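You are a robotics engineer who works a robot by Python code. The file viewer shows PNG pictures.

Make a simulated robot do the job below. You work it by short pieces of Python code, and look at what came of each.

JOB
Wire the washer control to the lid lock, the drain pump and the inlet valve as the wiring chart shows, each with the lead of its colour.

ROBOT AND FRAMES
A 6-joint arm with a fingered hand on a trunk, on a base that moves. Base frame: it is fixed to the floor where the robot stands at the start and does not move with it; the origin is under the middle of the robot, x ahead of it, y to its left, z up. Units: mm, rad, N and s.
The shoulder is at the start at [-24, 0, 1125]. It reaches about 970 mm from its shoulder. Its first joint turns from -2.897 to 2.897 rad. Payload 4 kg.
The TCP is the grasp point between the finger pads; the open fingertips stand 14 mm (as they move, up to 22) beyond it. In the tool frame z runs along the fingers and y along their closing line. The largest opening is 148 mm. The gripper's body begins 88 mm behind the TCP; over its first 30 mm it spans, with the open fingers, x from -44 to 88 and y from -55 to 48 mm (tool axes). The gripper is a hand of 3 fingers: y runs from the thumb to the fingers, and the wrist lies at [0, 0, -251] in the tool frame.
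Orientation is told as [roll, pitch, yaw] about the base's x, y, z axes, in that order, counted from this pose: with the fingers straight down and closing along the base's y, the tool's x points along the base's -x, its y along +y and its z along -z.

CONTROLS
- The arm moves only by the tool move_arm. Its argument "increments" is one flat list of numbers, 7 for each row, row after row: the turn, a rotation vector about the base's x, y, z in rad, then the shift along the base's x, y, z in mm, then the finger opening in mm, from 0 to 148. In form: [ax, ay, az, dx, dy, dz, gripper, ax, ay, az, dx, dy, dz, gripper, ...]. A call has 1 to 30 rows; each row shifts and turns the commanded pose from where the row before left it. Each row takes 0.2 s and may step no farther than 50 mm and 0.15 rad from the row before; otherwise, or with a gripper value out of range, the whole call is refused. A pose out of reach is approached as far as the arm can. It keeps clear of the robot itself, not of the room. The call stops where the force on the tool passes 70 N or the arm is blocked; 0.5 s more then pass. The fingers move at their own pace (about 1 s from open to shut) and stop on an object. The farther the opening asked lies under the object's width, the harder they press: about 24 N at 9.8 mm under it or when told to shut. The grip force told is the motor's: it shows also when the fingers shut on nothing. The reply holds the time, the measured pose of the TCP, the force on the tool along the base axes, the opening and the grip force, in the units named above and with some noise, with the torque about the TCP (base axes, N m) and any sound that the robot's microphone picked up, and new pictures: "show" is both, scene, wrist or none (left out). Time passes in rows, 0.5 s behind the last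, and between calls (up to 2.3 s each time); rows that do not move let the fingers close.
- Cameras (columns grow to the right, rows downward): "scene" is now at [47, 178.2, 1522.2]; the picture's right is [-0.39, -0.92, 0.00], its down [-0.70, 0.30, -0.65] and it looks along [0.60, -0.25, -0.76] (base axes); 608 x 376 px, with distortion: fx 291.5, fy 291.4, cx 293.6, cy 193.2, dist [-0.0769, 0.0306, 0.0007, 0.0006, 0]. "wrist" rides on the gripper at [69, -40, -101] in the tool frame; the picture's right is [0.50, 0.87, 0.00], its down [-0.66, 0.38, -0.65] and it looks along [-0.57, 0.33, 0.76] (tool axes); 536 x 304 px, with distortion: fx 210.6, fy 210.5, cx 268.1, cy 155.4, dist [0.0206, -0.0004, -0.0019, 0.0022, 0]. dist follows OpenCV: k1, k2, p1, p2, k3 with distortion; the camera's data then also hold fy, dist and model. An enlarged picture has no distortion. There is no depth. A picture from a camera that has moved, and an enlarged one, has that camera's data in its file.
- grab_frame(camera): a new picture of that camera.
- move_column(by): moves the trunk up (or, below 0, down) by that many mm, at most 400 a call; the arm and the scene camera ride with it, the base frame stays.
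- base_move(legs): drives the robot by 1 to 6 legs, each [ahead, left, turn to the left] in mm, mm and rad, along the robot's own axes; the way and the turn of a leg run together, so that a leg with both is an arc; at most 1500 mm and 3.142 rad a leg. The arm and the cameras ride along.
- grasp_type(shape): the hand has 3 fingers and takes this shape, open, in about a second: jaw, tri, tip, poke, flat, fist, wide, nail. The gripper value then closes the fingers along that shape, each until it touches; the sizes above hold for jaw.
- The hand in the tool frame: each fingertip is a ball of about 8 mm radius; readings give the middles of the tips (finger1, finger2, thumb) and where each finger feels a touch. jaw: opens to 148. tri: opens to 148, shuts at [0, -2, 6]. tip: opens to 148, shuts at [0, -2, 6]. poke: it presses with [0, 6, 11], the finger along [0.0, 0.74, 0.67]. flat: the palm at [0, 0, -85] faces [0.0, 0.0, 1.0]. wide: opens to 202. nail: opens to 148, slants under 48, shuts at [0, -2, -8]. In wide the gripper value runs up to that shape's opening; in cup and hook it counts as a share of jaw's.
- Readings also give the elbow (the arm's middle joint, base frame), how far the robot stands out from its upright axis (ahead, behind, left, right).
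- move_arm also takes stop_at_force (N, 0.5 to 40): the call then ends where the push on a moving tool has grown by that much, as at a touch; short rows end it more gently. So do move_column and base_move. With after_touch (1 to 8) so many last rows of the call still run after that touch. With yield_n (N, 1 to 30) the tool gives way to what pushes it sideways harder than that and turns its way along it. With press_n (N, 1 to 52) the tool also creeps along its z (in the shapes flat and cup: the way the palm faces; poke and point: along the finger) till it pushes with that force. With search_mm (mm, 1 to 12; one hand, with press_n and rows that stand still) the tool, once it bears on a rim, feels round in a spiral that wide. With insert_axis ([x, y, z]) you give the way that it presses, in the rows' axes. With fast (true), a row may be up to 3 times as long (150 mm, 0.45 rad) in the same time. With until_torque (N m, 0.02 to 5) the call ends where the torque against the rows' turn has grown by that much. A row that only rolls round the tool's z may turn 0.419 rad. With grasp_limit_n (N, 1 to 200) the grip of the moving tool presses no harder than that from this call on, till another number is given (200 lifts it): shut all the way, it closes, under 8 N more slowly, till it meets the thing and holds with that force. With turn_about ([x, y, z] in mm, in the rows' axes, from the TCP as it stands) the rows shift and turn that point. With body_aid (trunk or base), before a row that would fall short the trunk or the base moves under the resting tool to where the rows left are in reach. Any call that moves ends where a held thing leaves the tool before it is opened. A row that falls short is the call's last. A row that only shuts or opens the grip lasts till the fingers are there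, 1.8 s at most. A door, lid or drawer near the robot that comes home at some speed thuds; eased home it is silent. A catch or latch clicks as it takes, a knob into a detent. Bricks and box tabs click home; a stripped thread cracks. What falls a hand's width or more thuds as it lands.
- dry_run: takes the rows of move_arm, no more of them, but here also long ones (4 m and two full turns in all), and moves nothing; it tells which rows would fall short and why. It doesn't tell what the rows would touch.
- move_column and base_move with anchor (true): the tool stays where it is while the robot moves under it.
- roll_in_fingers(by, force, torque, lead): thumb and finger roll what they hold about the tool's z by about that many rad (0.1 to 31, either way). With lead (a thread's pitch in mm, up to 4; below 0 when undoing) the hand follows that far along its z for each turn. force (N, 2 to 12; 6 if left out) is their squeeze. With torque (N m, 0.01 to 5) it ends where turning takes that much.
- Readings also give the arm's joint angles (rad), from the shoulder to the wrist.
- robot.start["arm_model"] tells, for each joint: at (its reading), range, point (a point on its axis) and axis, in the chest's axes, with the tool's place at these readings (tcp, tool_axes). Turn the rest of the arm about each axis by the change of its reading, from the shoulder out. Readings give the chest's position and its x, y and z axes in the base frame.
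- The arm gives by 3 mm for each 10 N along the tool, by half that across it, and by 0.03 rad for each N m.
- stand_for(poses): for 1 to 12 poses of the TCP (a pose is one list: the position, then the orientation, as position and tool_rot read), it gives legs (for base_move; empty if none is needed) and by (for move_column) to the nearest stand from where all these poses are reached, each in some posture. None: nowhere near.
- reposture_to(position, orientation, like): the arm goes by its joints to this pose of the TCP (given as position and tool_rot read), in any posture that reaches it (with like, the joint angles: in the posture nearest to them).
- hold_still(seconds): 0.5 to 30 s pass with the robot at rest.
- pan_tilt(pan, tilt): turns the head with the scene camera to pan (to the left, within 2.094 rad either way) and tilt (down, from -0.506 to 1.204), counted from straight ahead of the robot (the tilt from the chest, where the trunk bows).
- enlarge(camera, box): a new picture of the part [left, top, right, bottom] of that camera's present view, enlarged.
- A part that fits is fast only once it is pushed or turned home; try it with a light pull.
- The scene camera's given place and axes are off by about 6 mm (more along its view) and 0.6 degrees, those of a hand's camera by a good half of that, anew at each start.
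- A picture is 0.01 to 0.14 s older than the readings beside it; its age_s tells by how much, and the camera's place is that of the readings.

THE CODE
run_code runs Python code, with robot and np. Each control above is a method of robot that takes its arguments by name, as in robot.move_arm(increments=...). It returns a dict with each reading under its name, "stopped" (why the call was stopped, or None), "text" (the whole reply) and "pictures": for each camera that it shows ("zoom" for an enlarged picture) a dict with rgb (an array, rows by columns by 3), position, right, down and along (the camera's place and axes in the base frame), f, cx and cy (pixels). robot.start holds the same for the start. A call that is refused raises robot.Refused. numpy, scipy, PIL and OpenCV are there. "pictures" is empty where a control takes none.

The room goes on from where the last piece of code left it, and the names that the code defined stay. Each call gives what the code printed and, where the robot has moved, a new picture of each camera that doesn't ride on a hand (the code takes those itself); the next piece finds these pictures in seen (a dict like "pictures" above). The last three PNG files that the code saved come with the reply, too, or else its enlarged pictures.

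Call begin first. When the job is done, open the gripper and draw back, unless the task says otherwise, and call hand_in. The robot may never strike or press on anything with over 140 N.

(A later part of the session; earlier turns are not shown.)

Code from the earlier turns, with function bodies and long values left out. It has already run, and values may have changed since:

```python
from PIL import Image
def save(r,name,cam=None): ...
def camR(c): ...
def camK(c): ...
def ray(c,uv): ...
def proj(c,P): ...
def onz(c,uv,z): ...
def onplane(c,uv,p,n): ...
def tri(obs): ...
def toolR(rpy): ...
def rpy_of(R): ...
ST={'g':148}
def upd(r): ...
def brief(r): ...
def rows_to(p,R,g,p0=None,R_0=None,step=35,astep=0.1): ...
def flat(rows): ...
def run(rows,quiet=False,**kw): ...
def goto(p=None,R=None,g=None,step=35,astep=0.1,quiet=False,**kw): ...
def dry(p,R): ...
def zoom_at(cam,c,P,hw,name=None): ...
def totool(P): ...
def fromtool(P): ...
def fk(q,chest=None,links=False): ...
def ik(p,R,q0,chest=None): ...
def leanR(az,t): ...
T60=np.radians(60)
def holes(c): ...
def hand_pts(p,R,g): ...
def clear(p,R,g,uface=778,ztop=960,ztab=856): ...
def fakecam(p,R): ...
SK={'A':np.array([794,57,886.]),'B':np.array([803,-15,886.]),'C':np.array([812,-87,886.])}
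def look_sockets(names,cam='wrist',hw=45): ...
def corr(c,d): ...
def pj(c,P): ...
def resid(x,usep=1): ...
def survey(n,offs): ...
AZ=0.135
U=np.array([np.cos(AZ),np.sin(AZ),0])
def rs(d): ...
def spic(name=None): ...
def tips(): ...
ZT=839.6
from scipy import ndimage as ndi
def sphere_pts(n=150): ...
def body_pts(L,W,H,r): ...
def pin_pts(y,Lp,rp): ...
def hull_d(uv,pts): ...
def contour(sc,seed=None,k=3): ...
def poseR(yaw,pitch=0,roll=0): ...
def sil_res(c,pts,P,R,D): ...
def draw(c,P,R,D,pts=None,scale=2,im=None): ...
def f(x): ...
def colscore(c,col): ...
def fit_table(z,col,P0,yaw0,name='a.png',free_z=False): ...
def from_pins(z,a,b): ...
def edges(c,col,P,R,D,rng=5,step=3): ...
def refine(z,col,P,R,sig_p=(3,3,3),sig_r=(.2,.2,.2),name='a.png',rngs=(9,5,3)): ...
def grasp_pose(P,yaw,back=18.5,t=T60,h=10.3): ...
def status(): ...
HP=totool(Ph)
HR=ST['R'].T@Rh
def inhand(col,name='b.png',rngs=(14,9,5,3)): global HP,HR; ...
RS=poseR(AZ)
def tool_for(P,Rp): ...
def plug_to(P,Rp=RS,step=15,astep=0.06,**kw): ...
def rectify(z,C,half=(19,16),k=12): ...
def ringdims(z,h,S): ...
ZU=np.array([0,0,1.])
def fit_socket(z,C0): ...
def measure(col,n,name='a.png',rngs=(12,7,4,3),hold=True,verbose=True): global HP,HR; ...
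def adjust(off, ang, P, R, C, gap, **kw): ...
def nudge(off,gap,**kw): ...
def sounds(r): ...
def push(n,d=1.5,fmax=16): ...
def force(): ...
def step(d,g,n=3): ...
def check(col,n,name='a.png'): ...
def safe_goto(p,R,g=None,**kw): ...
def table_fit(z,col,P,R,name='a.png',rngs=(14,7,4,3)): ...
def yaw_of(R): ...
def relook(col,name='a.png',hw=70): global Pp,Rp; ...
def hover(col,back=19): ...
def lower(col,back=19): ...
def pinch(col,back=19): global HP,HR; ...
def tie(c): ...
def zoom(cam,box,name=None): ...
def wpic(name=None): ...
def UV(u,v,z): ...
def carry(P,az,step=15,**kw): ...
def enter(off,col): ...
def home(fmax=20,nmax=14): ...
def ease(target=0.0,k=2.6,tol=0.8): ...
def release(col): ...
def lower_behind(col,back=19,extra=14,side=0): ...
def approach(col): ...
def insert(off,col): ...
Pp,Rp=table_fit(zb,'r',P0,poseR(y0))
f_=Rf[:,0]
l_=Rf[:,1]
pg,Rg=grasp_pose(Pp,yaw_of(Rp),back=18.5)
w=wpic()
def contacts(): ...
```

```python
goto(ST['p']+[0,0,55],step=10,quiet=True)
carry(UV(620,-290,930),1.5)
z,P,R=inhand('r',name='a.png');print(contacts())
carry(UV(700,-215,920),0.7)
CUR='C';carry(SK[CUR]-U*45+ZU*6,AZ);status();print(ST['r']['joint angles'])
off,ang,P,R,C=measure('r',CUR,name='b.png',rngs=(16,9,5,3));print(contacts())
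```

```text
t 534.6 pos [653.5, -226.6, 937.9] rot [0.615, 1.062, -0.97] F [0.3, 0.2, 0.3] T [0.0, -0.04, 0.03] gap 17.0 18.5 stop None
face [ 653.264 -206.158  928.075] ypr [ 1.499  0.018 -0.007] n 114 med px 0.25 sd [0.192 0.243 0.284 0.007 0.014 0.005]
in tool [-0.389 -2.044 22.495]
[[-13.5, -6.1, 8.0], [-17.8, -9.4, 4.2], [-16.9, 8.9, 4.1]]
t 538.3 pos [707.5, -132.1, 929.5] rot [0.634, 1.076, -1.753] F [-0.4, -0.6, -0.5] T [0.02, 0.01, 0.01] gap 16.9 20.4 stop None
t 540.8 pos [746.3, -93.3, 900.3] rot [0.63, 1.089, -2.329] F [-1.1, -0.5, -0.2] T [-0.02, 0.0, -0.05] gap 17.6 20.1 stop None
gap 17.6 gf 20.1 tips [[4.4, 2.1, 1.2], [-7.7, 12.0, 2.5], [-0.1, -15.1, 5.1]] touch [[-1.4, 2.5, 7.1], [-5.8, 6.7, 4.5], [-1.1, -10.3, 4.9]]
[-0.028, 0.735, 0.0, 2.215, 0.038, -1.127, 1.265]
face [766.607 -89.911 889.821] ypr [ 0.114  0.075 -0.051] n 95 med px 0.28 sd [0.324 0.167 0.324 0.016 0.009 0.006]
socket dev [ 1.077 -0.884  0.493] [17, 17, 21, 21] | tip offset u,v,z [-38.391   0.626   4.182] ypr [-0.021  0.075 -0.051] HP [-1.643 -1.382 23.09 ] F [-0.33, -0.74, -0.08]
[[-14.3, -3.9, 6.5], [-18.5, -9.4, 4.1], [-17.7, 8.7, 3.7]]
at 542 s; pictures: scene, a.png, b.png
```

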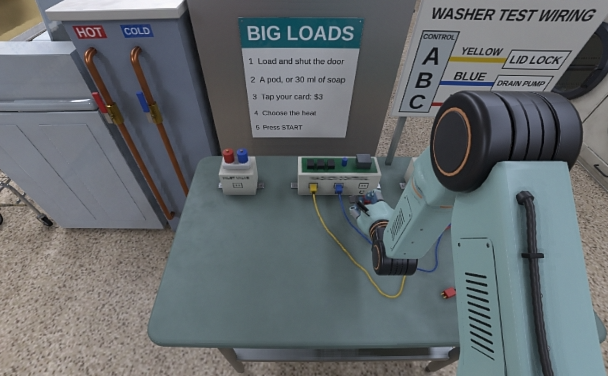

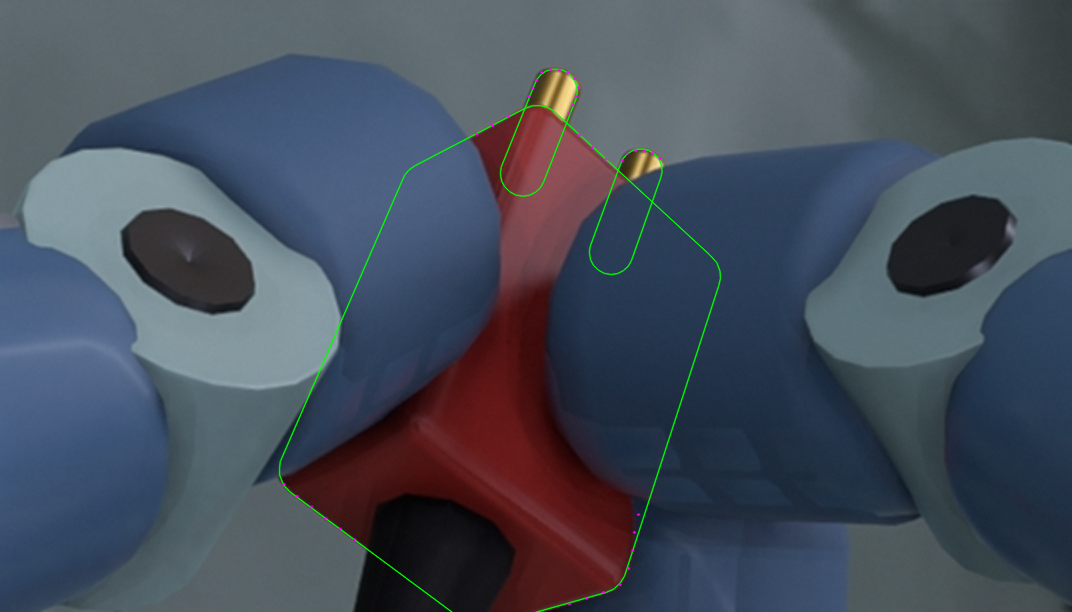

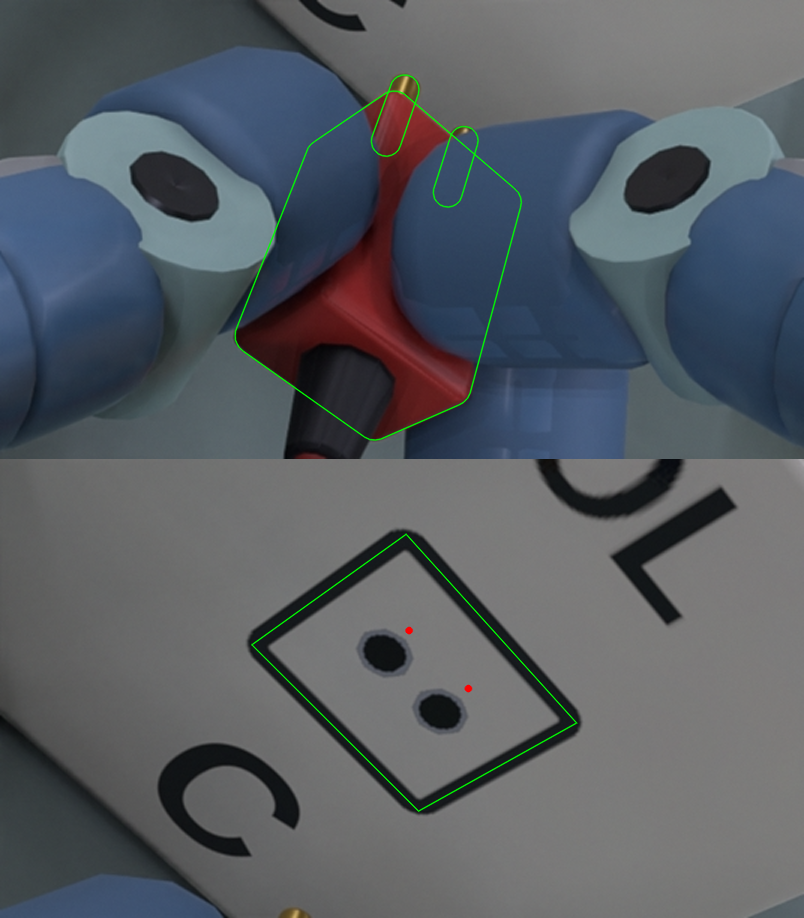

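```python
off,ang,P,R,C=approach('r');print(contacts());status()
print([ (round(a[2]-rad-ZT)) for a,rad in hand_pts(ST['p'],ST['R'],18)])
```

```text
face [766.704 -90.221 890.017] ypr [ 0.115  0.064 -0.06 ] n 97 med px 0.3 sd [0.304 0.158 0.298 0.016 0.008 0.006]
socket dev [ 1.054 -1.046  0.453] [17, 17, 21, 21] | tip offset u,v,z [-38.307   0.474   4.519] ypr [-0.02   0.064 -0.06 ] HP [-1.587 -1.    22.979] F [0.22, 0.03, -0.06]
face [792.532 -87.606 883.847] ypr [ 0.145 -0.001 -0.007] n 98 med px 0.31 sd [0.325 0.135 0.294 0.016 0.009 0.005]
socket dev [ 0.569 -0.989  0.207] [17, 12, 20, 17] | tip offset u,v,z [-11.857  -0.202  -0.834] ypr [ 0.01  -0.001 -0.007] HP [-1.748 -1.257 23.205] F [0.26, -0.29, -0.62]
face [800.8   -87.159 885.379] ypr [ 0.144  0.007 -0.009] n 98 med px 0.37 sd [0.333 0.137 0.297 0.016 0.009 0.006]
socket dev [ 0.483 -1.302  1.604] [17, 0, 21, 0] | tip offset u,v,z [-3.518 -0.57  -0.768] ypr [ 0.009  0.007 -0.009] HP [-1.858 -1.372 23.016] F [0.24, -0.37, 0.36]
[[-16.1, -2.9, 6.7], [-18.0, -9.2, 5.0], [-18.0, 8.6, 4.6]]
gap 15.8 gf 16.8 tips [[3.5, 0.7, 1.6], [-5.9, 11.7, 2.7], [0.5, -15.6, 5.3]] touch [[-1.1, 1.3, 5.6], [-4.7, 6.9, 4.1], [-0.9, -10.5, 4.7]]
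[40, 42, 44, 59, 60, 72, 97, 110, 33, 30, 23, 38, 37, 120, 62, 60]
at 546 s; pictures: scene, a.png, b.png
```

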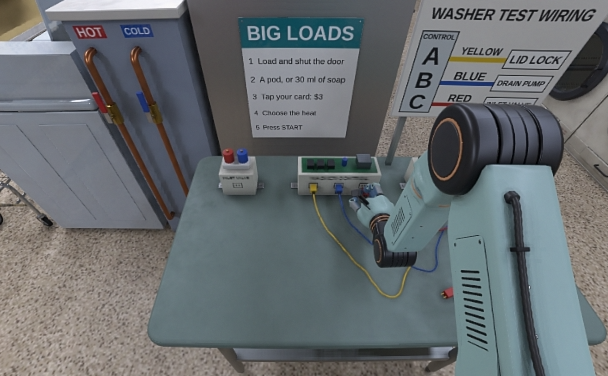

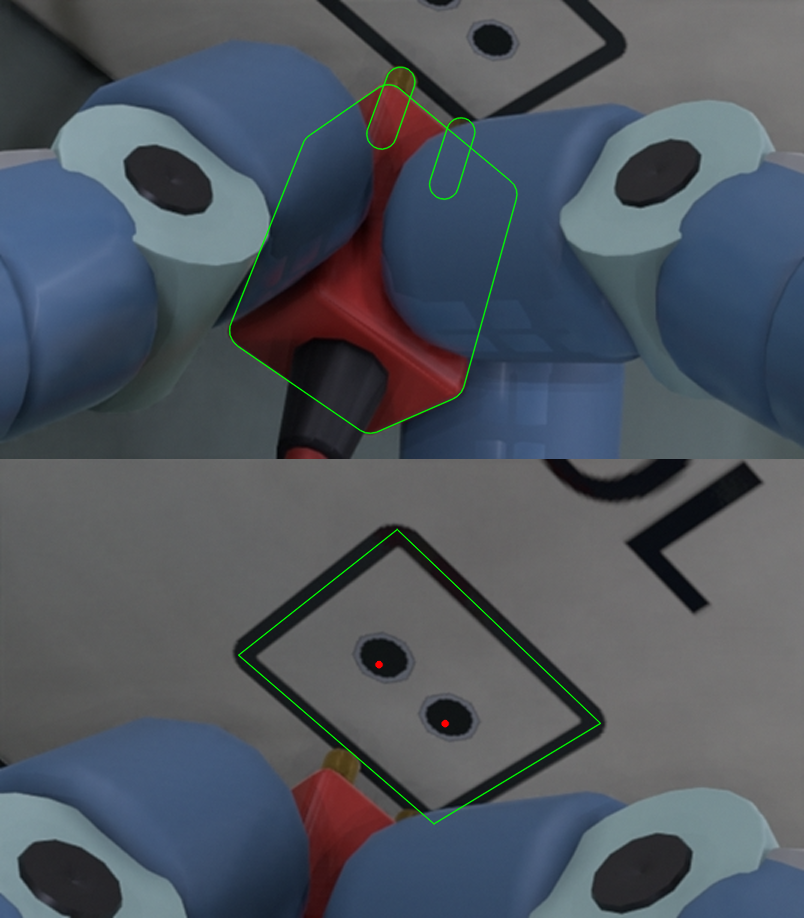

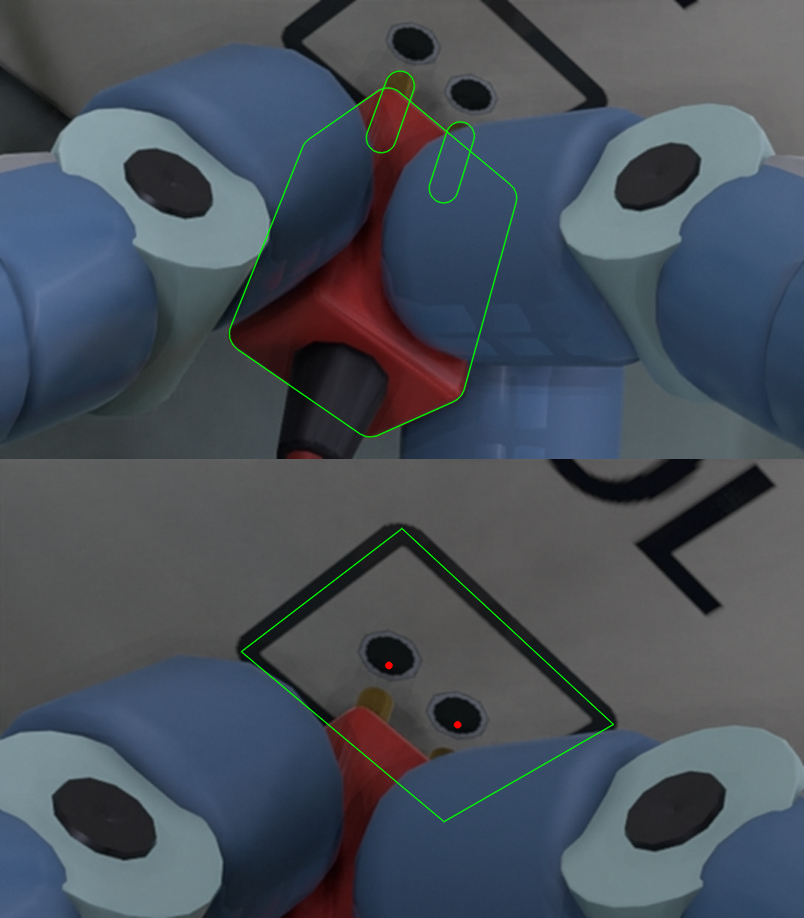

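```python
sn=insert(off*[1,0.7,0.8],'r');print(sn);status()
```

```text
t 547.7 pos [786.3, -90.1, 896.2] rot [0.611, 1.173, -2.324] F [-2.3, -0.3, 0.4] T [0.01, 0.02, 0.0] gap 15.8 17.6 stop None
face [806.557 -85.736 886.693] ypr [ 0.138  0.051 -0.001] n 88 med px 0.23 sd [0.325 0.141 0.292 0.016 0.009 0.006]
socket dev [ 0.727 -1.412  2.523] [12, 0, 16, 0] | tip offset u,v,z [ 2.122  0.127 -0.761] ypr [ 0.003  0.051 -0.001] HP [-2.081 -1.586 22.776] F [-1.95, -0.07, 0.22]
0 u -26.1 F [-3.5 -0.2  1.3] None []
1 u -24.9 F [-4.9 -0.1  1.1] None []
2 u -24.4 F [-6.2 -0.3  2.4] None []
3 u -25.3 F [-7.3 -0.   2.6] None []
4 u -23.0 F [-8.9  0.3  1.7] None []
5 u -21.9 F [-11.1  -1.3   2.9] None []
6 u -21.5 F [-12.1  -0.4   3.2] None []
7 u -18.6 F [-10.9  -1.9   2.1] None ['heard: snap']
8 u -18.2 F [-11.   -0.8   2.2] None []
9 u -18.1 F [-13.5  -1.9   2.8] None []
7
gap 14.5 gf 22.9 tips [[3.4, 1.5, 0.1], [-5.1, 12.0, 3.8], [0.5, -15.6, 5.3]] touch [[-1.7, 3.2, 6.2], [-4.3, 6.6, 3.7], [-0.3, -10.1, 4.7]]
at 556 s; pictures: scene, a.png, c.png
```

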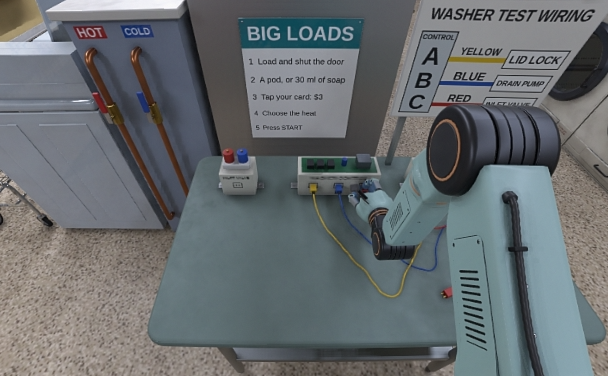

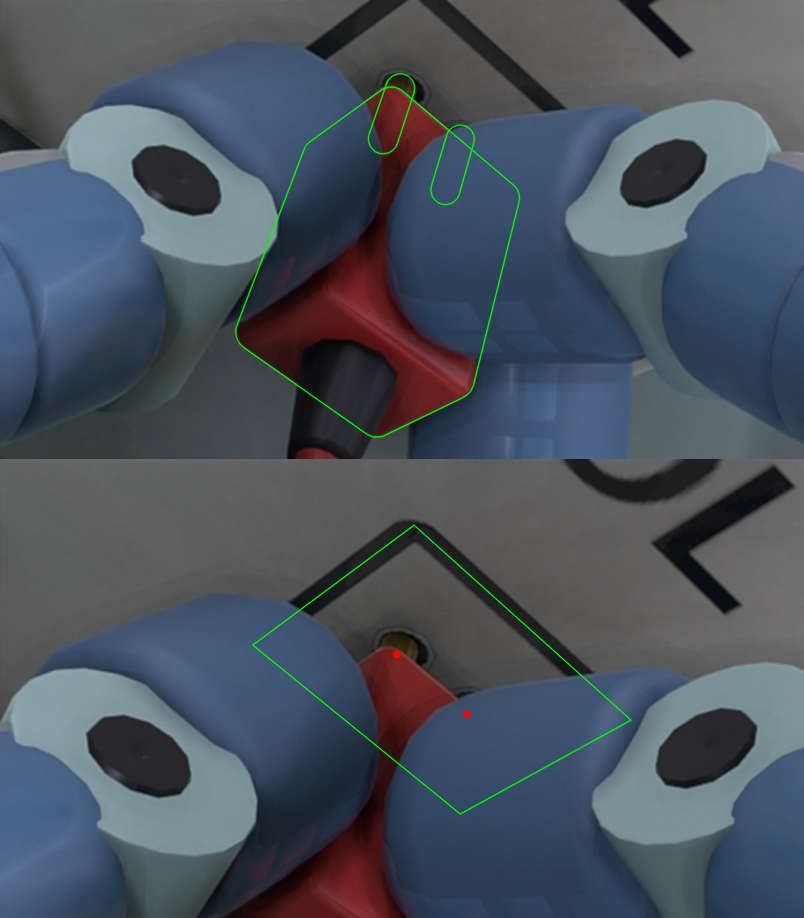

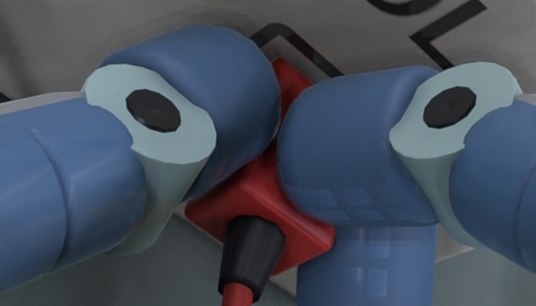

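```python
release('r')
safe_goto(UV(720,-230,1000),leanR(AZ,T60),g=60,quiet=True)
safe_goto(UV(700,-560,1030),leanR(0.5,T60),quiet=True)
zr=zoom('scene',[300,180,540,320],'c.png')
```

```text
ease [[-13.1, -2.1, 2.9], [-7.3, 0.0, 1.7], [-2.1, -0.0, 0.1], [-1.3, 0.2, -0.8]]
ease [[-1.1, -0.2, -1.1], [1.6, -0.0, -0.3], [2.5, -0.4, 0.1]]
ease [[2.4, -0.0, 0.4], [-0.0, -0.3, 0.2]]
g 15 u -18.7 F [ 0.2 -0.5  0.2] gf 3.2 [[7.9, 4.1, 3.4], [-13.4, 10.9, 6.6], [-0.5, -16.9, 5.4]] [None, [-11.1, 4.6, 6.3], [-1.0, -11.4, 5.4]] [] None
g 20 u -18.7 F [ 0.5 -0.9  0.1] gf 0.0 [[16.4, 8.9, 5.4], [-16.6, 10.0, 6.4], [0.0, -17.3, 5.1]] [None, [-15.2, 4.2, 5.5], [-1.4, -10.9, 6.3]] [] None
g 24 u -22.4 F [ 0.7 -2.   0.3] gf 0.0 [[17.7, 9.5, 5.8], [-18.3, 9.8, 6.2], [-0.4, -19.6, 6.1]] [None, [-16.2, 4.4, 6.1], None] [] None
g 28 u -24.8 F [ 0.2 -1.2 -0.1] gf 0.0 [[18.6, 11.5, 5.8], [-19.5, 11.7, 5.1], [0.9, -21.2, 6.2]] [None, [-18.5, 4.0, 5.5], None] [] None
g 32 u -29.3 F [ 0.2 -0.4 -0.1] gf 0.1 [[20.7, 12.4, 6.2], [-20.9, 12.4, 6.8], [-0.1, -23.7, 6.4]] None [] None
g 40 u -39.5 F [-0.1  0.   0.5] gf 0.1 [[24.6, 14.0, 6.2], [-23.5, 13.2, 5.6], [0.0, -28.1, 5.6]] None [] None
face [813.553 -85.188 884.914] ypr [ 0.109 -0.014  0.007] n 134 med px 0.04 sd [0.393 0.081 0.28  0.01  0.011 0.006]
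socket dev [ 0.626 -1.609  1.134] [17, 7, 5, 2] face offset [ 0.43  -0.101 -0.704] ypr [-0.026 -0.014  0.007]
at 578 s; pictures: scene, a.png, b.png, c.png
```

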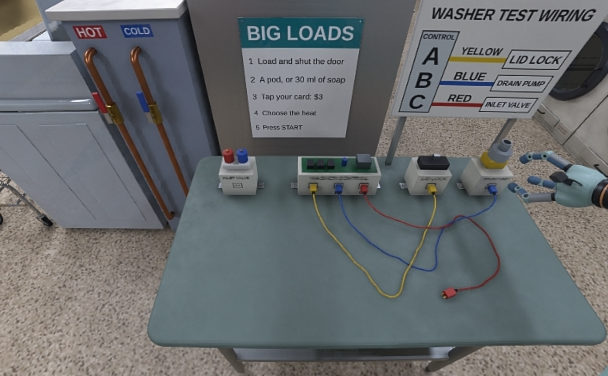

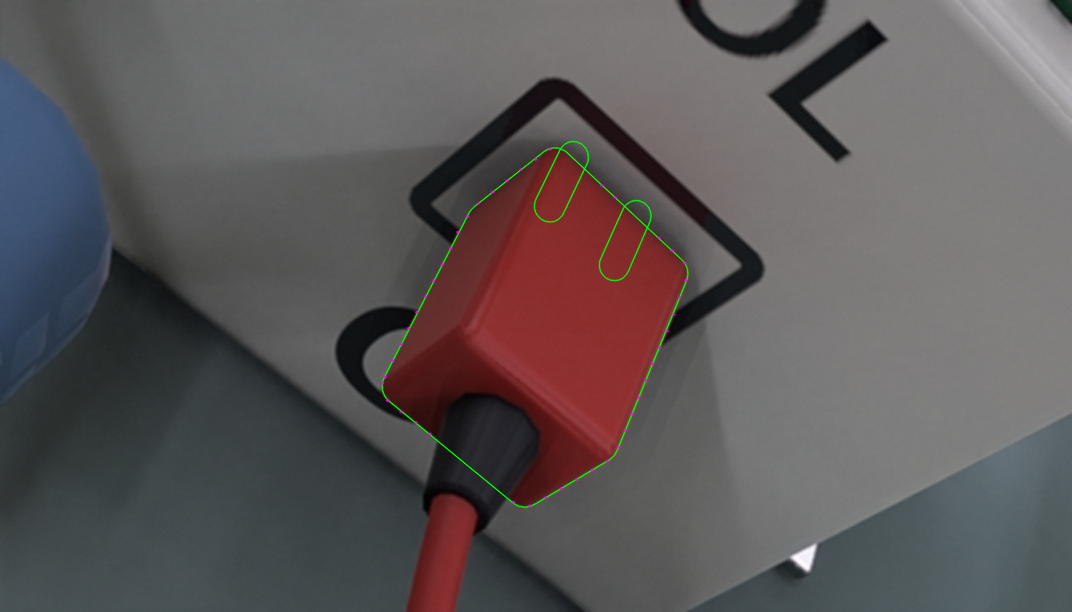

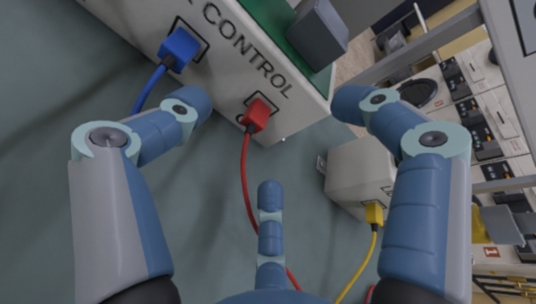

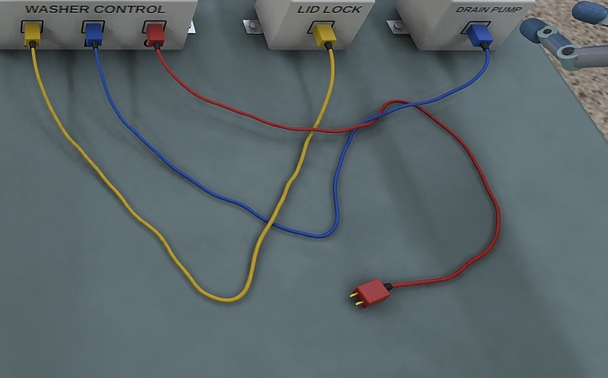

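```python
z=zoom('scene',[425,198,495,241],'a.png')
Image.fromarray(z['rgb']).resize((1216,756),Image.BICUBIC).save('a.png')
w=wpic('b.png')
print(onz(zr,(400,105),ZT+15)@RS)
```

```text
[ 699.552 -471.204  854.6  ]
at 578 s; pictures: a.png, b.png
```

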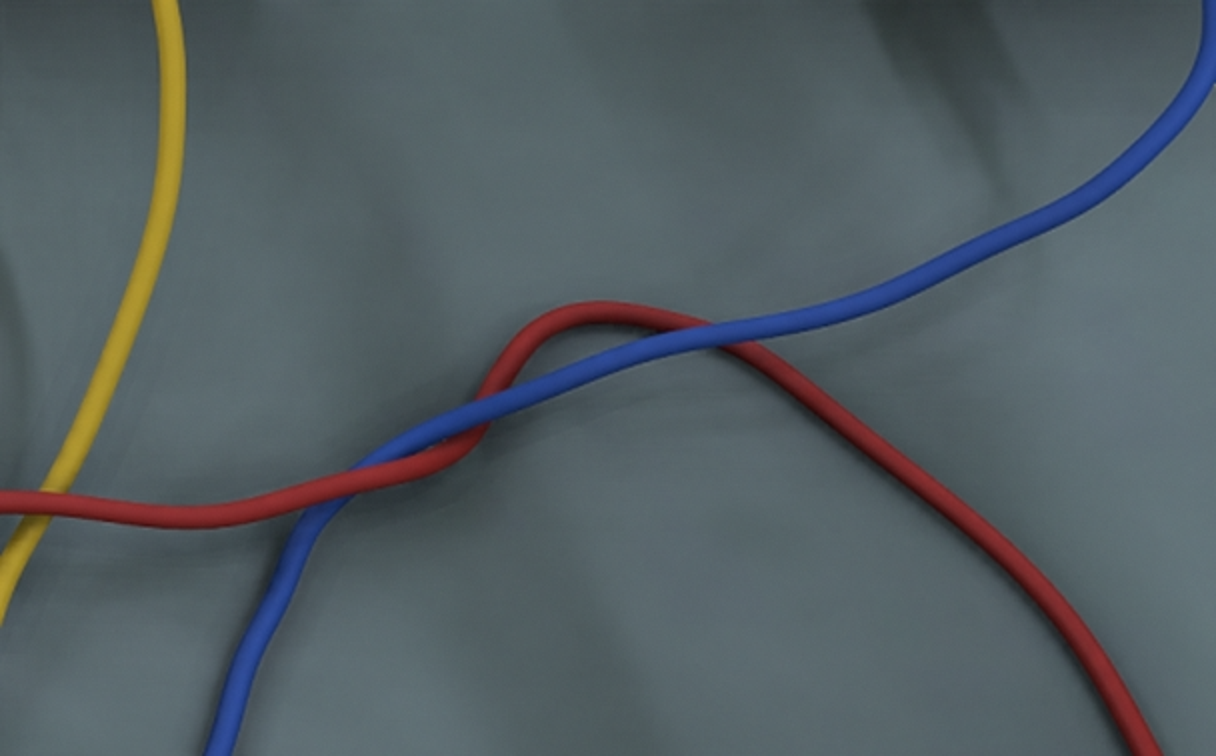

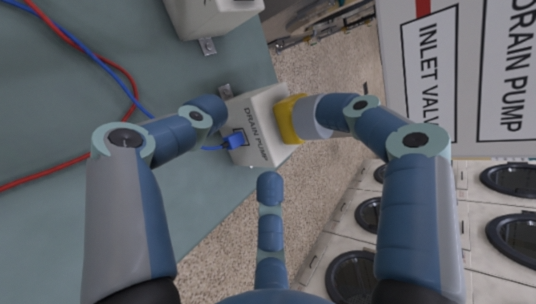

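```python
zr=zoom('scene',[410,268,490,318],'c.png')
sc_=colscore(zr,'y');m=(sc_>0.04)&(zr['rgb'][...,1].astype(float)>0.6*zr['rgb'][...,0]);lab,n=ndi.label(m)
cs=sorted([(ndi.sum(m,lab,i+1),ndi.center_of_mass(m,lab,i+1)[::-1]) for i in range(n)],reverse=True)[:3];print(cs)
P0,y0=onz(zr,np.mean([cs[0][1],cs[1][1]],0),ZT+7),1.9;print(P0,P0@RS)
Pp=P0-5*poseR(y0)[:,0];Rp=poseR(y0);pg,Rg=grasp_pose(Pp,y0)
safe_goto(UV(590,-460,1000),leanR(1.3,T60),quiet=True)
safe_goto(pg+[0,0,100],Rg,quiet=True)
safe_goto(pg+[0,0,45],Rg);print(ST['r']['joint angles'])
w=wpic('b.png');zb=zoom_at('wrist',w,Pp-10*Rp[:,0],75,'a.png')
```

```text
[(np.int64(231), (np.float64(259.7748917748918), np.float64(215.04329004329006))), (np.int64(216), (np.float64(242.96759259259258), np.float64(191.19907407407408)))]
[ 515.186 -279.585  846.6  ] [ 472.869 -346.38   846.6  ]
t 583.0 pos [523.5, -301.7, 907.6] rot [0.715, 0.848, -0.377] F [0.3, 0.1, -0.1] T [0.03, -0.01, -0.02] gap 60.8 0.1 stop None
[0.754, 0.876, 0.0, 1.6, -2.562, -1.569, 1.299]
at 583 s; pictures: scene, c.png, b.png, a.png
```

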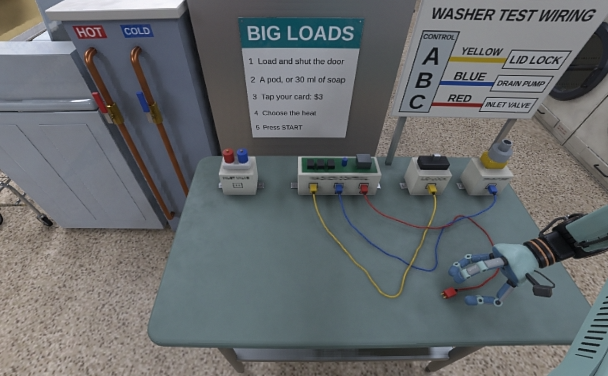

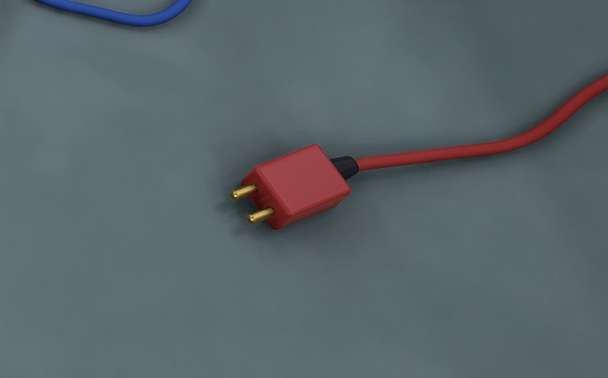

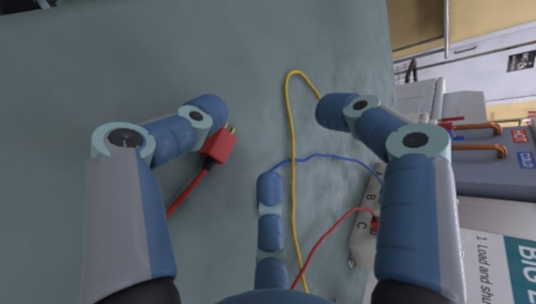

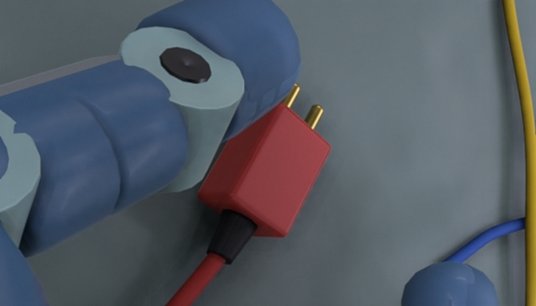

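```python
P0,y0=from_pins(zb,(296,88),(318,109));Pp,Rp=table_fit(zb,'r',P0,poseR(y0))
hover('r',back=18);r=lower('r',back=18);wpic('b.png')
```

```text
face [ 516.86  -285.207  848.154] ypr [ 2.047 -0.007  0.011] n 148 med px 0.09 sd [0.094 0.186 0.271 0.009 0.014 0.006]
face [ 515.836 -285.292  847.105] ypr [2.045 0.002 0.008] n 131 med px 0.18 sd [0.111 0.373 0.415 0.011 0.013 0.008]
tips in plug frame [[0.7, -0.5, 57.9], [-20.9, -23.8, 22.3], [-21.0, 24.2, 21.7]]
t 587.4 pos [524.5, -298.8, 867.7] rot [0.716, 0.849, -0.235] F [0.1, 0.6, -0.5] T [0.0, -0.03, 0.0] gap 38.2 0.0 stop None
gap 38.2 gf 0.0 tips [[23.7, 14.0, 6.0], [-24.6, 12.7, 6.1], [-0.1, -27.3, 5.1]] touch None
face [ 516.901 -282.942  847.55 ] ypr [ 2.048 -0.003  0.007] n 192 med px 0.24 sd [0.058 0.184 0.182 0.008 0.011 0.005]
tips in plug frame [[1.3, 0.3, 41.0], [-19.7, -22.8, 4.2], [-20.0, 24.1, 5.7]]
at 587 s; pictures: scene, a.png, b.png
```

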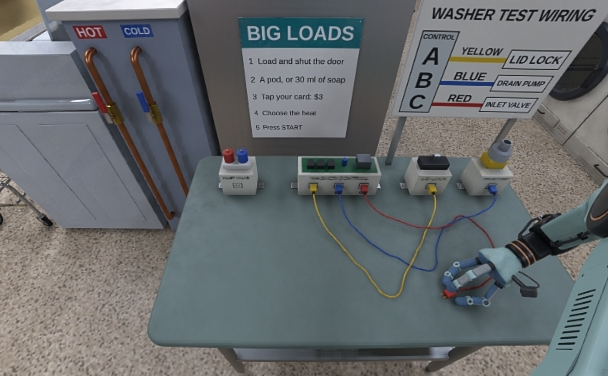

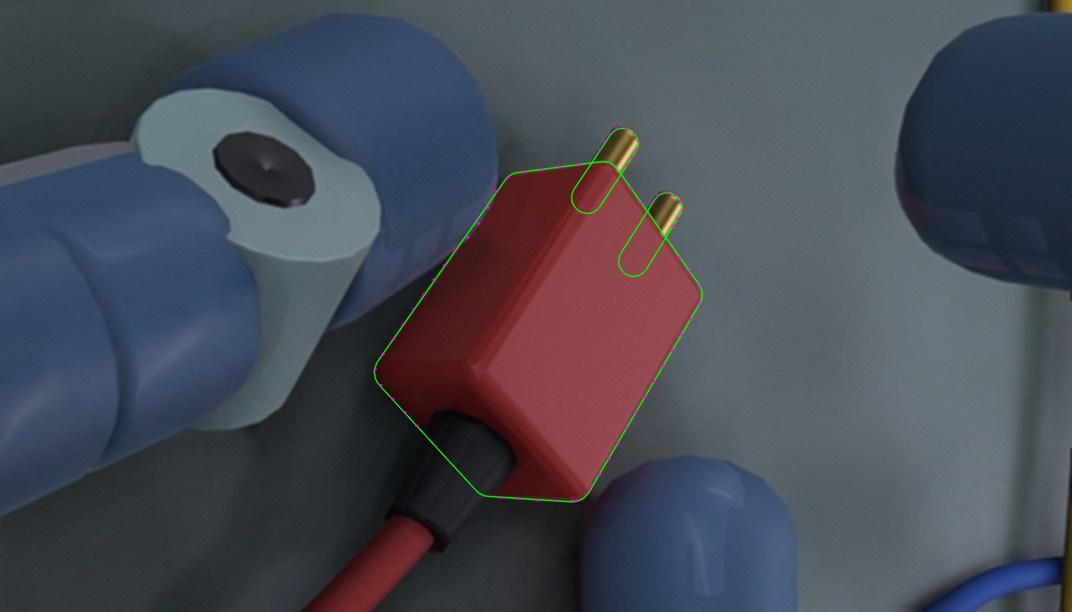

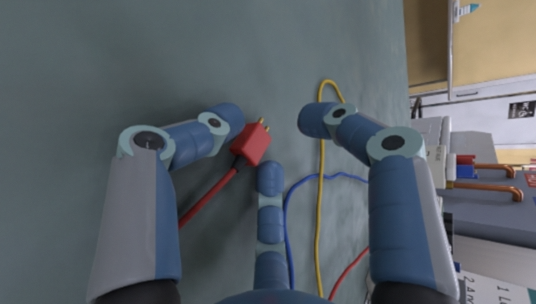

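```python
pinch('r',back=18)
r=run([[0,0,0,0,0,4,5]]*5);status()
z,P,R=inhand('r',name='a.png');print(contacts())
if r['touch'] and all(t is not None for t in r['touch']):
    goto(ST['p']+[0,0,35],step=10,quiet=True)
    carry(UV(470,-140,905),1.85,step=6,stop_at_force=4)
    zoom('scene',[290,170,540,325],'b.png');wpic('c.png')
```

```text
t 591.9 pos [523.4, -301.0, 862.5] rot [0.712, 0.848, -0.238] F [0.9, -0.7, 2.1] T [-0.01, 0.02, 0.01] gap 30.1 0.1 stop stopped in row 12: the force on the tool changed by as much as was asked; the commanded pose now lies on the row's line, as far along as the tool got
gap 30.1 gf 0.1 tips [[19.9, 12.0, 5.3], [-19.6, 12.8, 5.9], [-0.3, -23.3, 5.7]] touch [None, None, [-4.9, -24.7, 14.7]]
t 594.9 pos [525.0, -300.8, 860.4] rot [0.717, 0.85, -0.237] F [-0.4, 0.1, 1.5] T [-0.01, -0.01, 0.0] gap 21.6 0.6 stop stopped in row 5: the force on the tool changed by as much as was asked; the commanded pose now lies on the row's line, as far along as the tool got
gap 21.6 gf 0.6 tips [[16.0, 8.8, 5.6], [-16.0, 9.7, 5.6], [-0.2, -18.2, 5.4]] touch [None, [-13.7, 4.0, 7.9], [-4.4, -15.5, 9.2]]
t 595.7 pos [524.6, -301.9, 859.3] rot [0.717, 0.85, -0.236] F [-0.3, -0.7, 5.3] T [0.02, 0.04, 0.0] gap 20.9 0.0 stop None
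gap 20.9 gf 0.0 tips [[16.0, 8.8, 5.6], [-16.2, 11.3, 6.1], [0.3, -17.0, 5.4]] touch [None, [-37.0, 14.9, -3.6], [-4.7, -16.6, 13.2]]
16 8.0 [None, [-17.5, -9.7, 1.3], [-16.8, 10.7, -1.3]]
11 12.5 [[-11.9, -3.5, 6.1], [-16.6, -8.1, 1.4], [-17.9, 8.3, -0.3]]
5 16.9 [[-11.3, -1.4, 6.3], [-17.9, -8.4, 1.5], [-18.6, 9.1, 0.2]]
face [ 515.459 -281.492  846.803] ypr [ 2.025 -0.006 -0.019] n 107 med px 0.23 sd [0.074 0.304 0.271 0.011 0.015 0.007]
[ 1.012  1.803 22.894]
t 600.5 pos [523.6, -300.4, 878.4] rot [0.714, 0.847, -0.238] F [0.1, 0.3, -0.2] T [0.0, 0.01, 0.01] gap 18.3 16.3 stop None
gap 18.3 gf 16.3 tips [[2.0, 1.5, -2.5], [-12.9, 9.6, 5.1], [0.1, -14.2, 4.5]] touch [[-1.5, 1.3, 5.8], [-11.1, 4.7, 5.2], [-3.2, -11.4, 5.0]]
face [ 515.542 -282.169  866.509] ypr [2.016 0.047 0.002] n 87 med px 0.32 sd [0.081 0.362 0.32  0.009 0.017 0.007]
in tool [-0.862  0.911 23.125]
[[-15.8, -1.6, 7.4], [-18.3, -9.1, 1.6], [-21.1, 8.9, 2.3]]
t 611.6 pos [488.7, -96.6, 915.6] rot [0.766, 0.875, -0.362] F [-0.4, -0.2, 0.2] T [0.01, -0.01, 0.01] gap 18.8 16.4 stop None
at 612 s; pictures: scene, a.png, b.png, c.png
```

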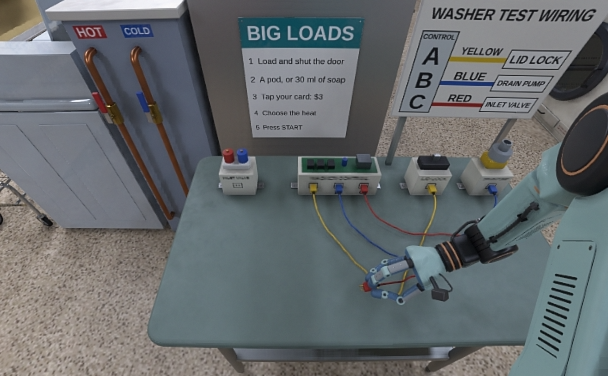

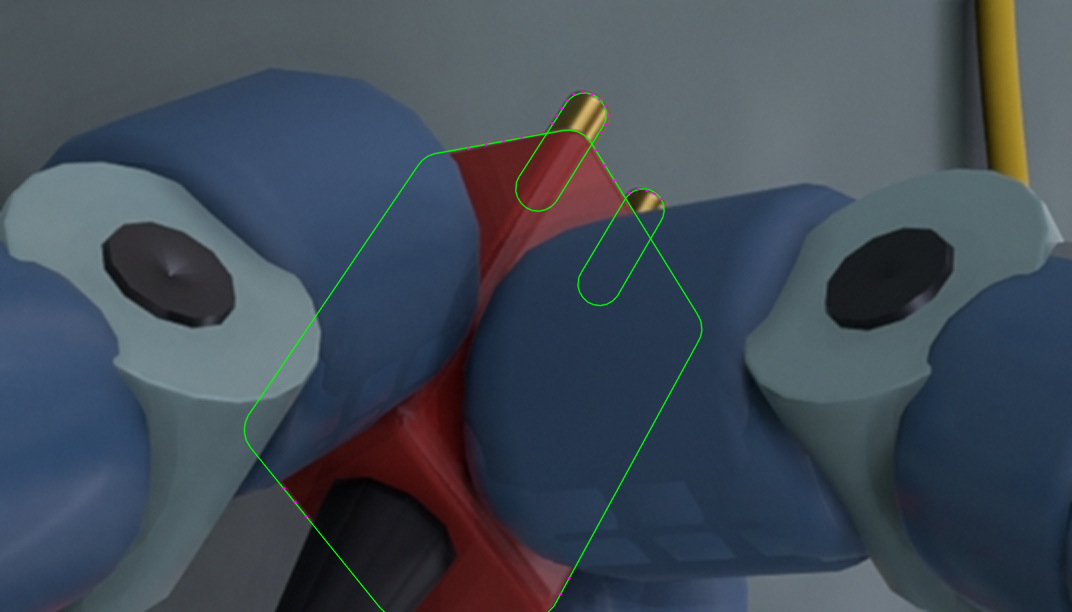

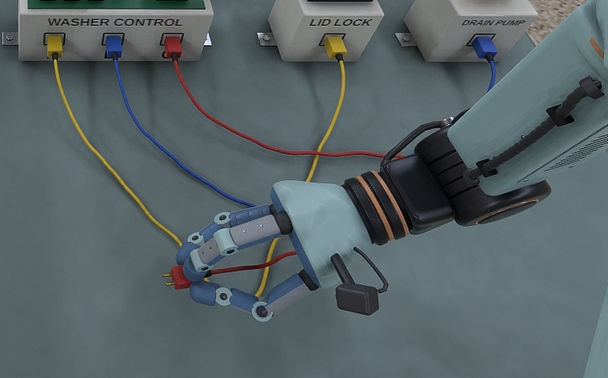

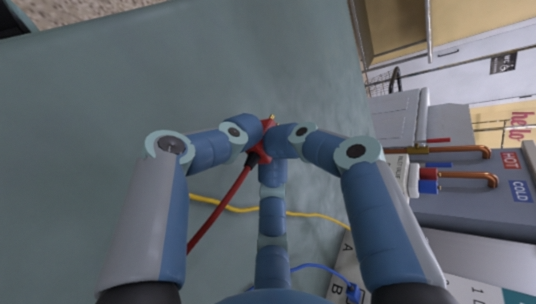

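```python
r=carry(UV(540,70,935),1.7,step=6,stop_at_force=4);print(ST['r']['joint angles'])
z,P,R=inhand('r',name='a.png');print(contacts())
zoom('scene',[290,170,540,325],'b.png');wpic('c.png')
```

```text
t 621.4 pos [528.1, 117.9, 946.5] rot [0.788, 0.878, -0.495] F [-0.4, 0.0, 0.2] T [-0.02, 0.01, -0.02] gap 18.2 17.0 stop None
[-0.058, 0.599, 0.0, 2.103, -1.693, -1.11, 1.381]
face [525.665 138.487 935.858] ypr [ 1.711 -0.003 -0.008] n 110 med px 0.3 sd [0.155 0.277 0.258 0.007 0.016 0.006]
in tool [-0.533  0.657 23.376]
[[-16.5, -1.8, 7.2], [-19.8, -9.1, 2.5], [-20.2, 9.3, 2.0]]
at 622 s; pictures: scene, a.png, b.png, c.png
```

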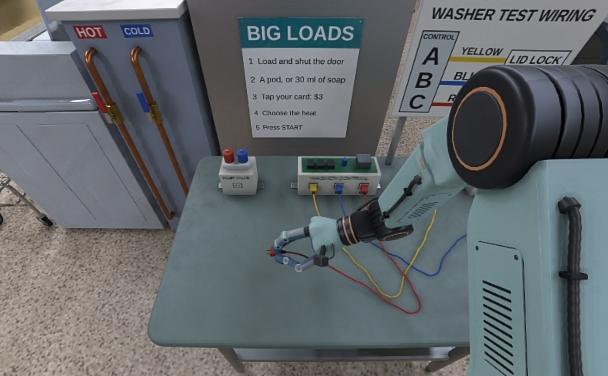

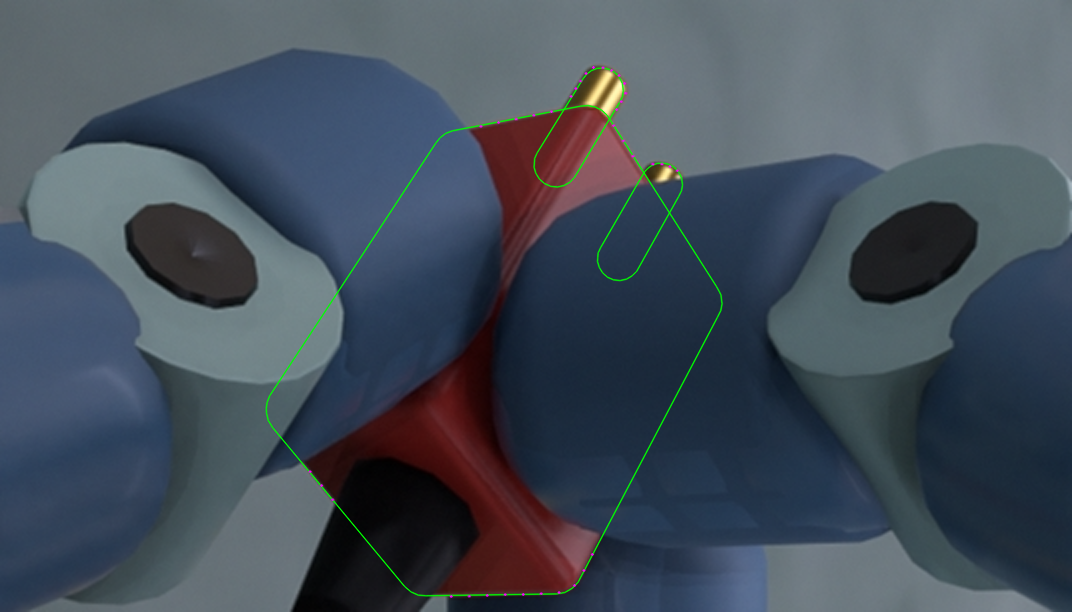

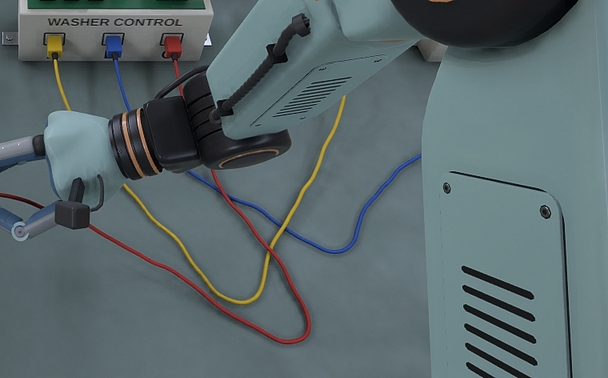

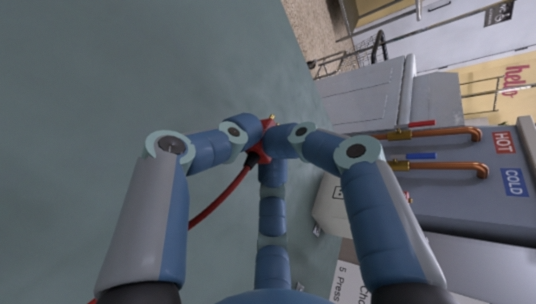

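```python
r=carry(UV(630,150,1000),1.1,step=6,stop_at_force=3.5)
zoom('scene',[230,170,480,325],'b.png')
if not r['stopped']:
    r=carry(UV(715,182,960),0.5,step=6,stop_at_force=3.5)
    zoom('scene',[230,170,480,325],'c.png')
z,P,R=inhand('r',name='a.png');print(contacts())
```

```text
t 627.7 pos [593.8, 215.0, 1011.0] rot [0.778, 0.882, -1.114] F [-0.1, -0.4, -0.3] T [-0.01, -0.03, 0.02] gap 18.6 17.2 stop None
t 632.9 pos [667.2, 267.9, 970.3] rot [0.771, 0.878, -1.725] F [-0.2, -0.6, 0.7] T [0.0, -0.02, -0.01] gap 18.7 16.5 stop None
face [685.478 277.821 959.494] ypr [ 0.522  0.001 -0.   ] n 120 med px 0.3 sd [0.311 0.059 0.252 0.012 0.008 0.006]
in tool [-0.281  0.325 23.433]
[[-16.9, 0.3, 7.3], [-19.9, -10.3, 3.2], [-19.5, 8.5, 2.0]]
at 633 s; pictures: scene, b.png, c.png, a.png
```

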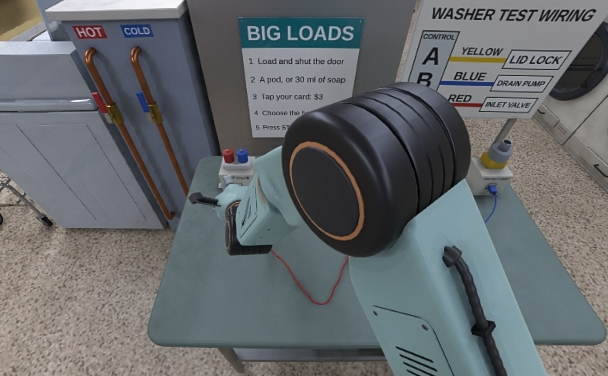

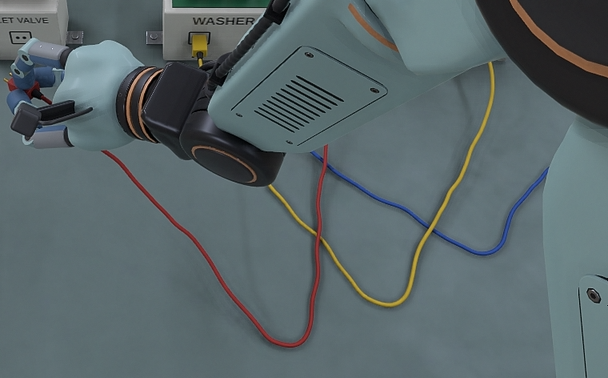

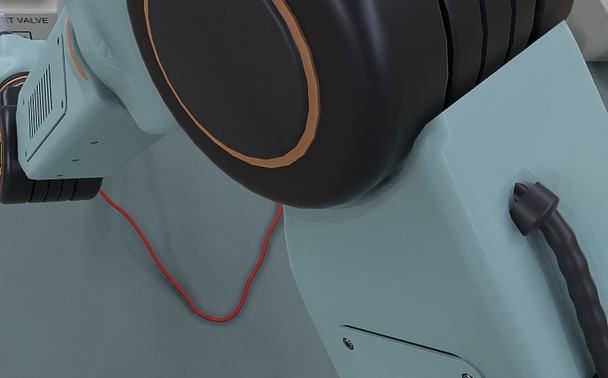

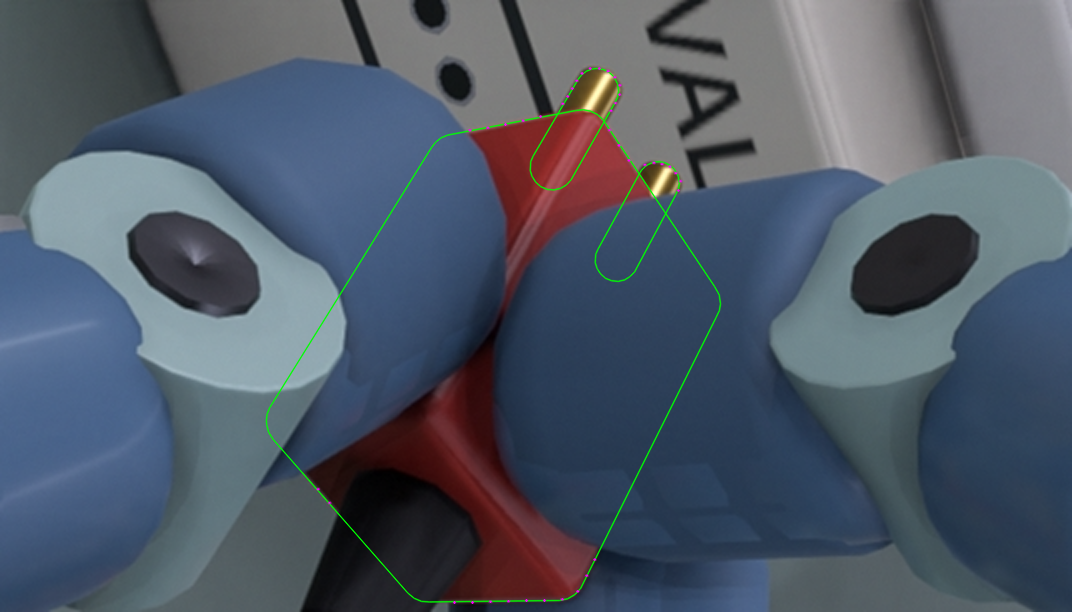

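```python
carry(UV(735,182,900),AZ,quiet=True)
CUR='valve';carry(SK[CUR]-U*40+ZU*3,AZ);print(ST['r']['joint angles'])
off,ang,P,R,C=approach('r');print(contacts())
```

```text
t 636.2 pos [701.2, 279.7, 899.0] rot [0.775, 0.882, -2.107] F [-0.1, 0.0, -0.4] T [0.0, 0.0, 0.03] gap 18.5 16.8 stop None
[-0.777, 0.913, 0.0, 1.609, 1.08, -0.852, 0.476]
face [721.887 282.062 888.367] ypr [0.14  0.004 0.005] n 107 med px 0.26 sd [0.281 0.166 0.256 0.013 0.007 0.007]
socket dev [ 1.408 -1.436  0.874] [17, 17, 21, 21] | tip offset u,v,z [-31.354   1.561   2.794] ypr [0.005 0.004 0.005] HP [-0.233  0.443 23.453] F [-0.14, 0.07, -0.4]
face [739.293 285.228 885.523] ypr [ 0.142  0.001 -0.007] n 106 med px 0.29 sd [0.284 0.172 0.26  0.014 0.007 0.007]
socket dev [0.254 0.876 1.64 ] [17, 17, 21, 18] | tip offset u,v,z [-12.526   0.063  -0.786] ypr [ 0.007  0.001 -0.007] HP [-0.344  0.14  23.578] F [0.05, -0.18, -0.27]
face [748.154 284.62  887.174] ypr [ 0.14   0.001 -0.01 ] n 105 med px 0.26 sd [0.288 0.175 0.262 0.014 0.007 0.007]
socket dev [ 0.209 -0.988  1.566] [17, 0, 19, 11] | tip offset u,v,z [-3.783  0.109  0.942] ypr [ 0.005  0.001 -0.01 ] HP [-0.233  0.347 23.418] F [0.12, -0.17, -0.42]
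[[-17.4, -0.2, 6.8], [-19.3, -9.3, 2.4], [-19.2, 8.4, 2.8]]
at 640 s; pictures: scene, a.png, b.png
```

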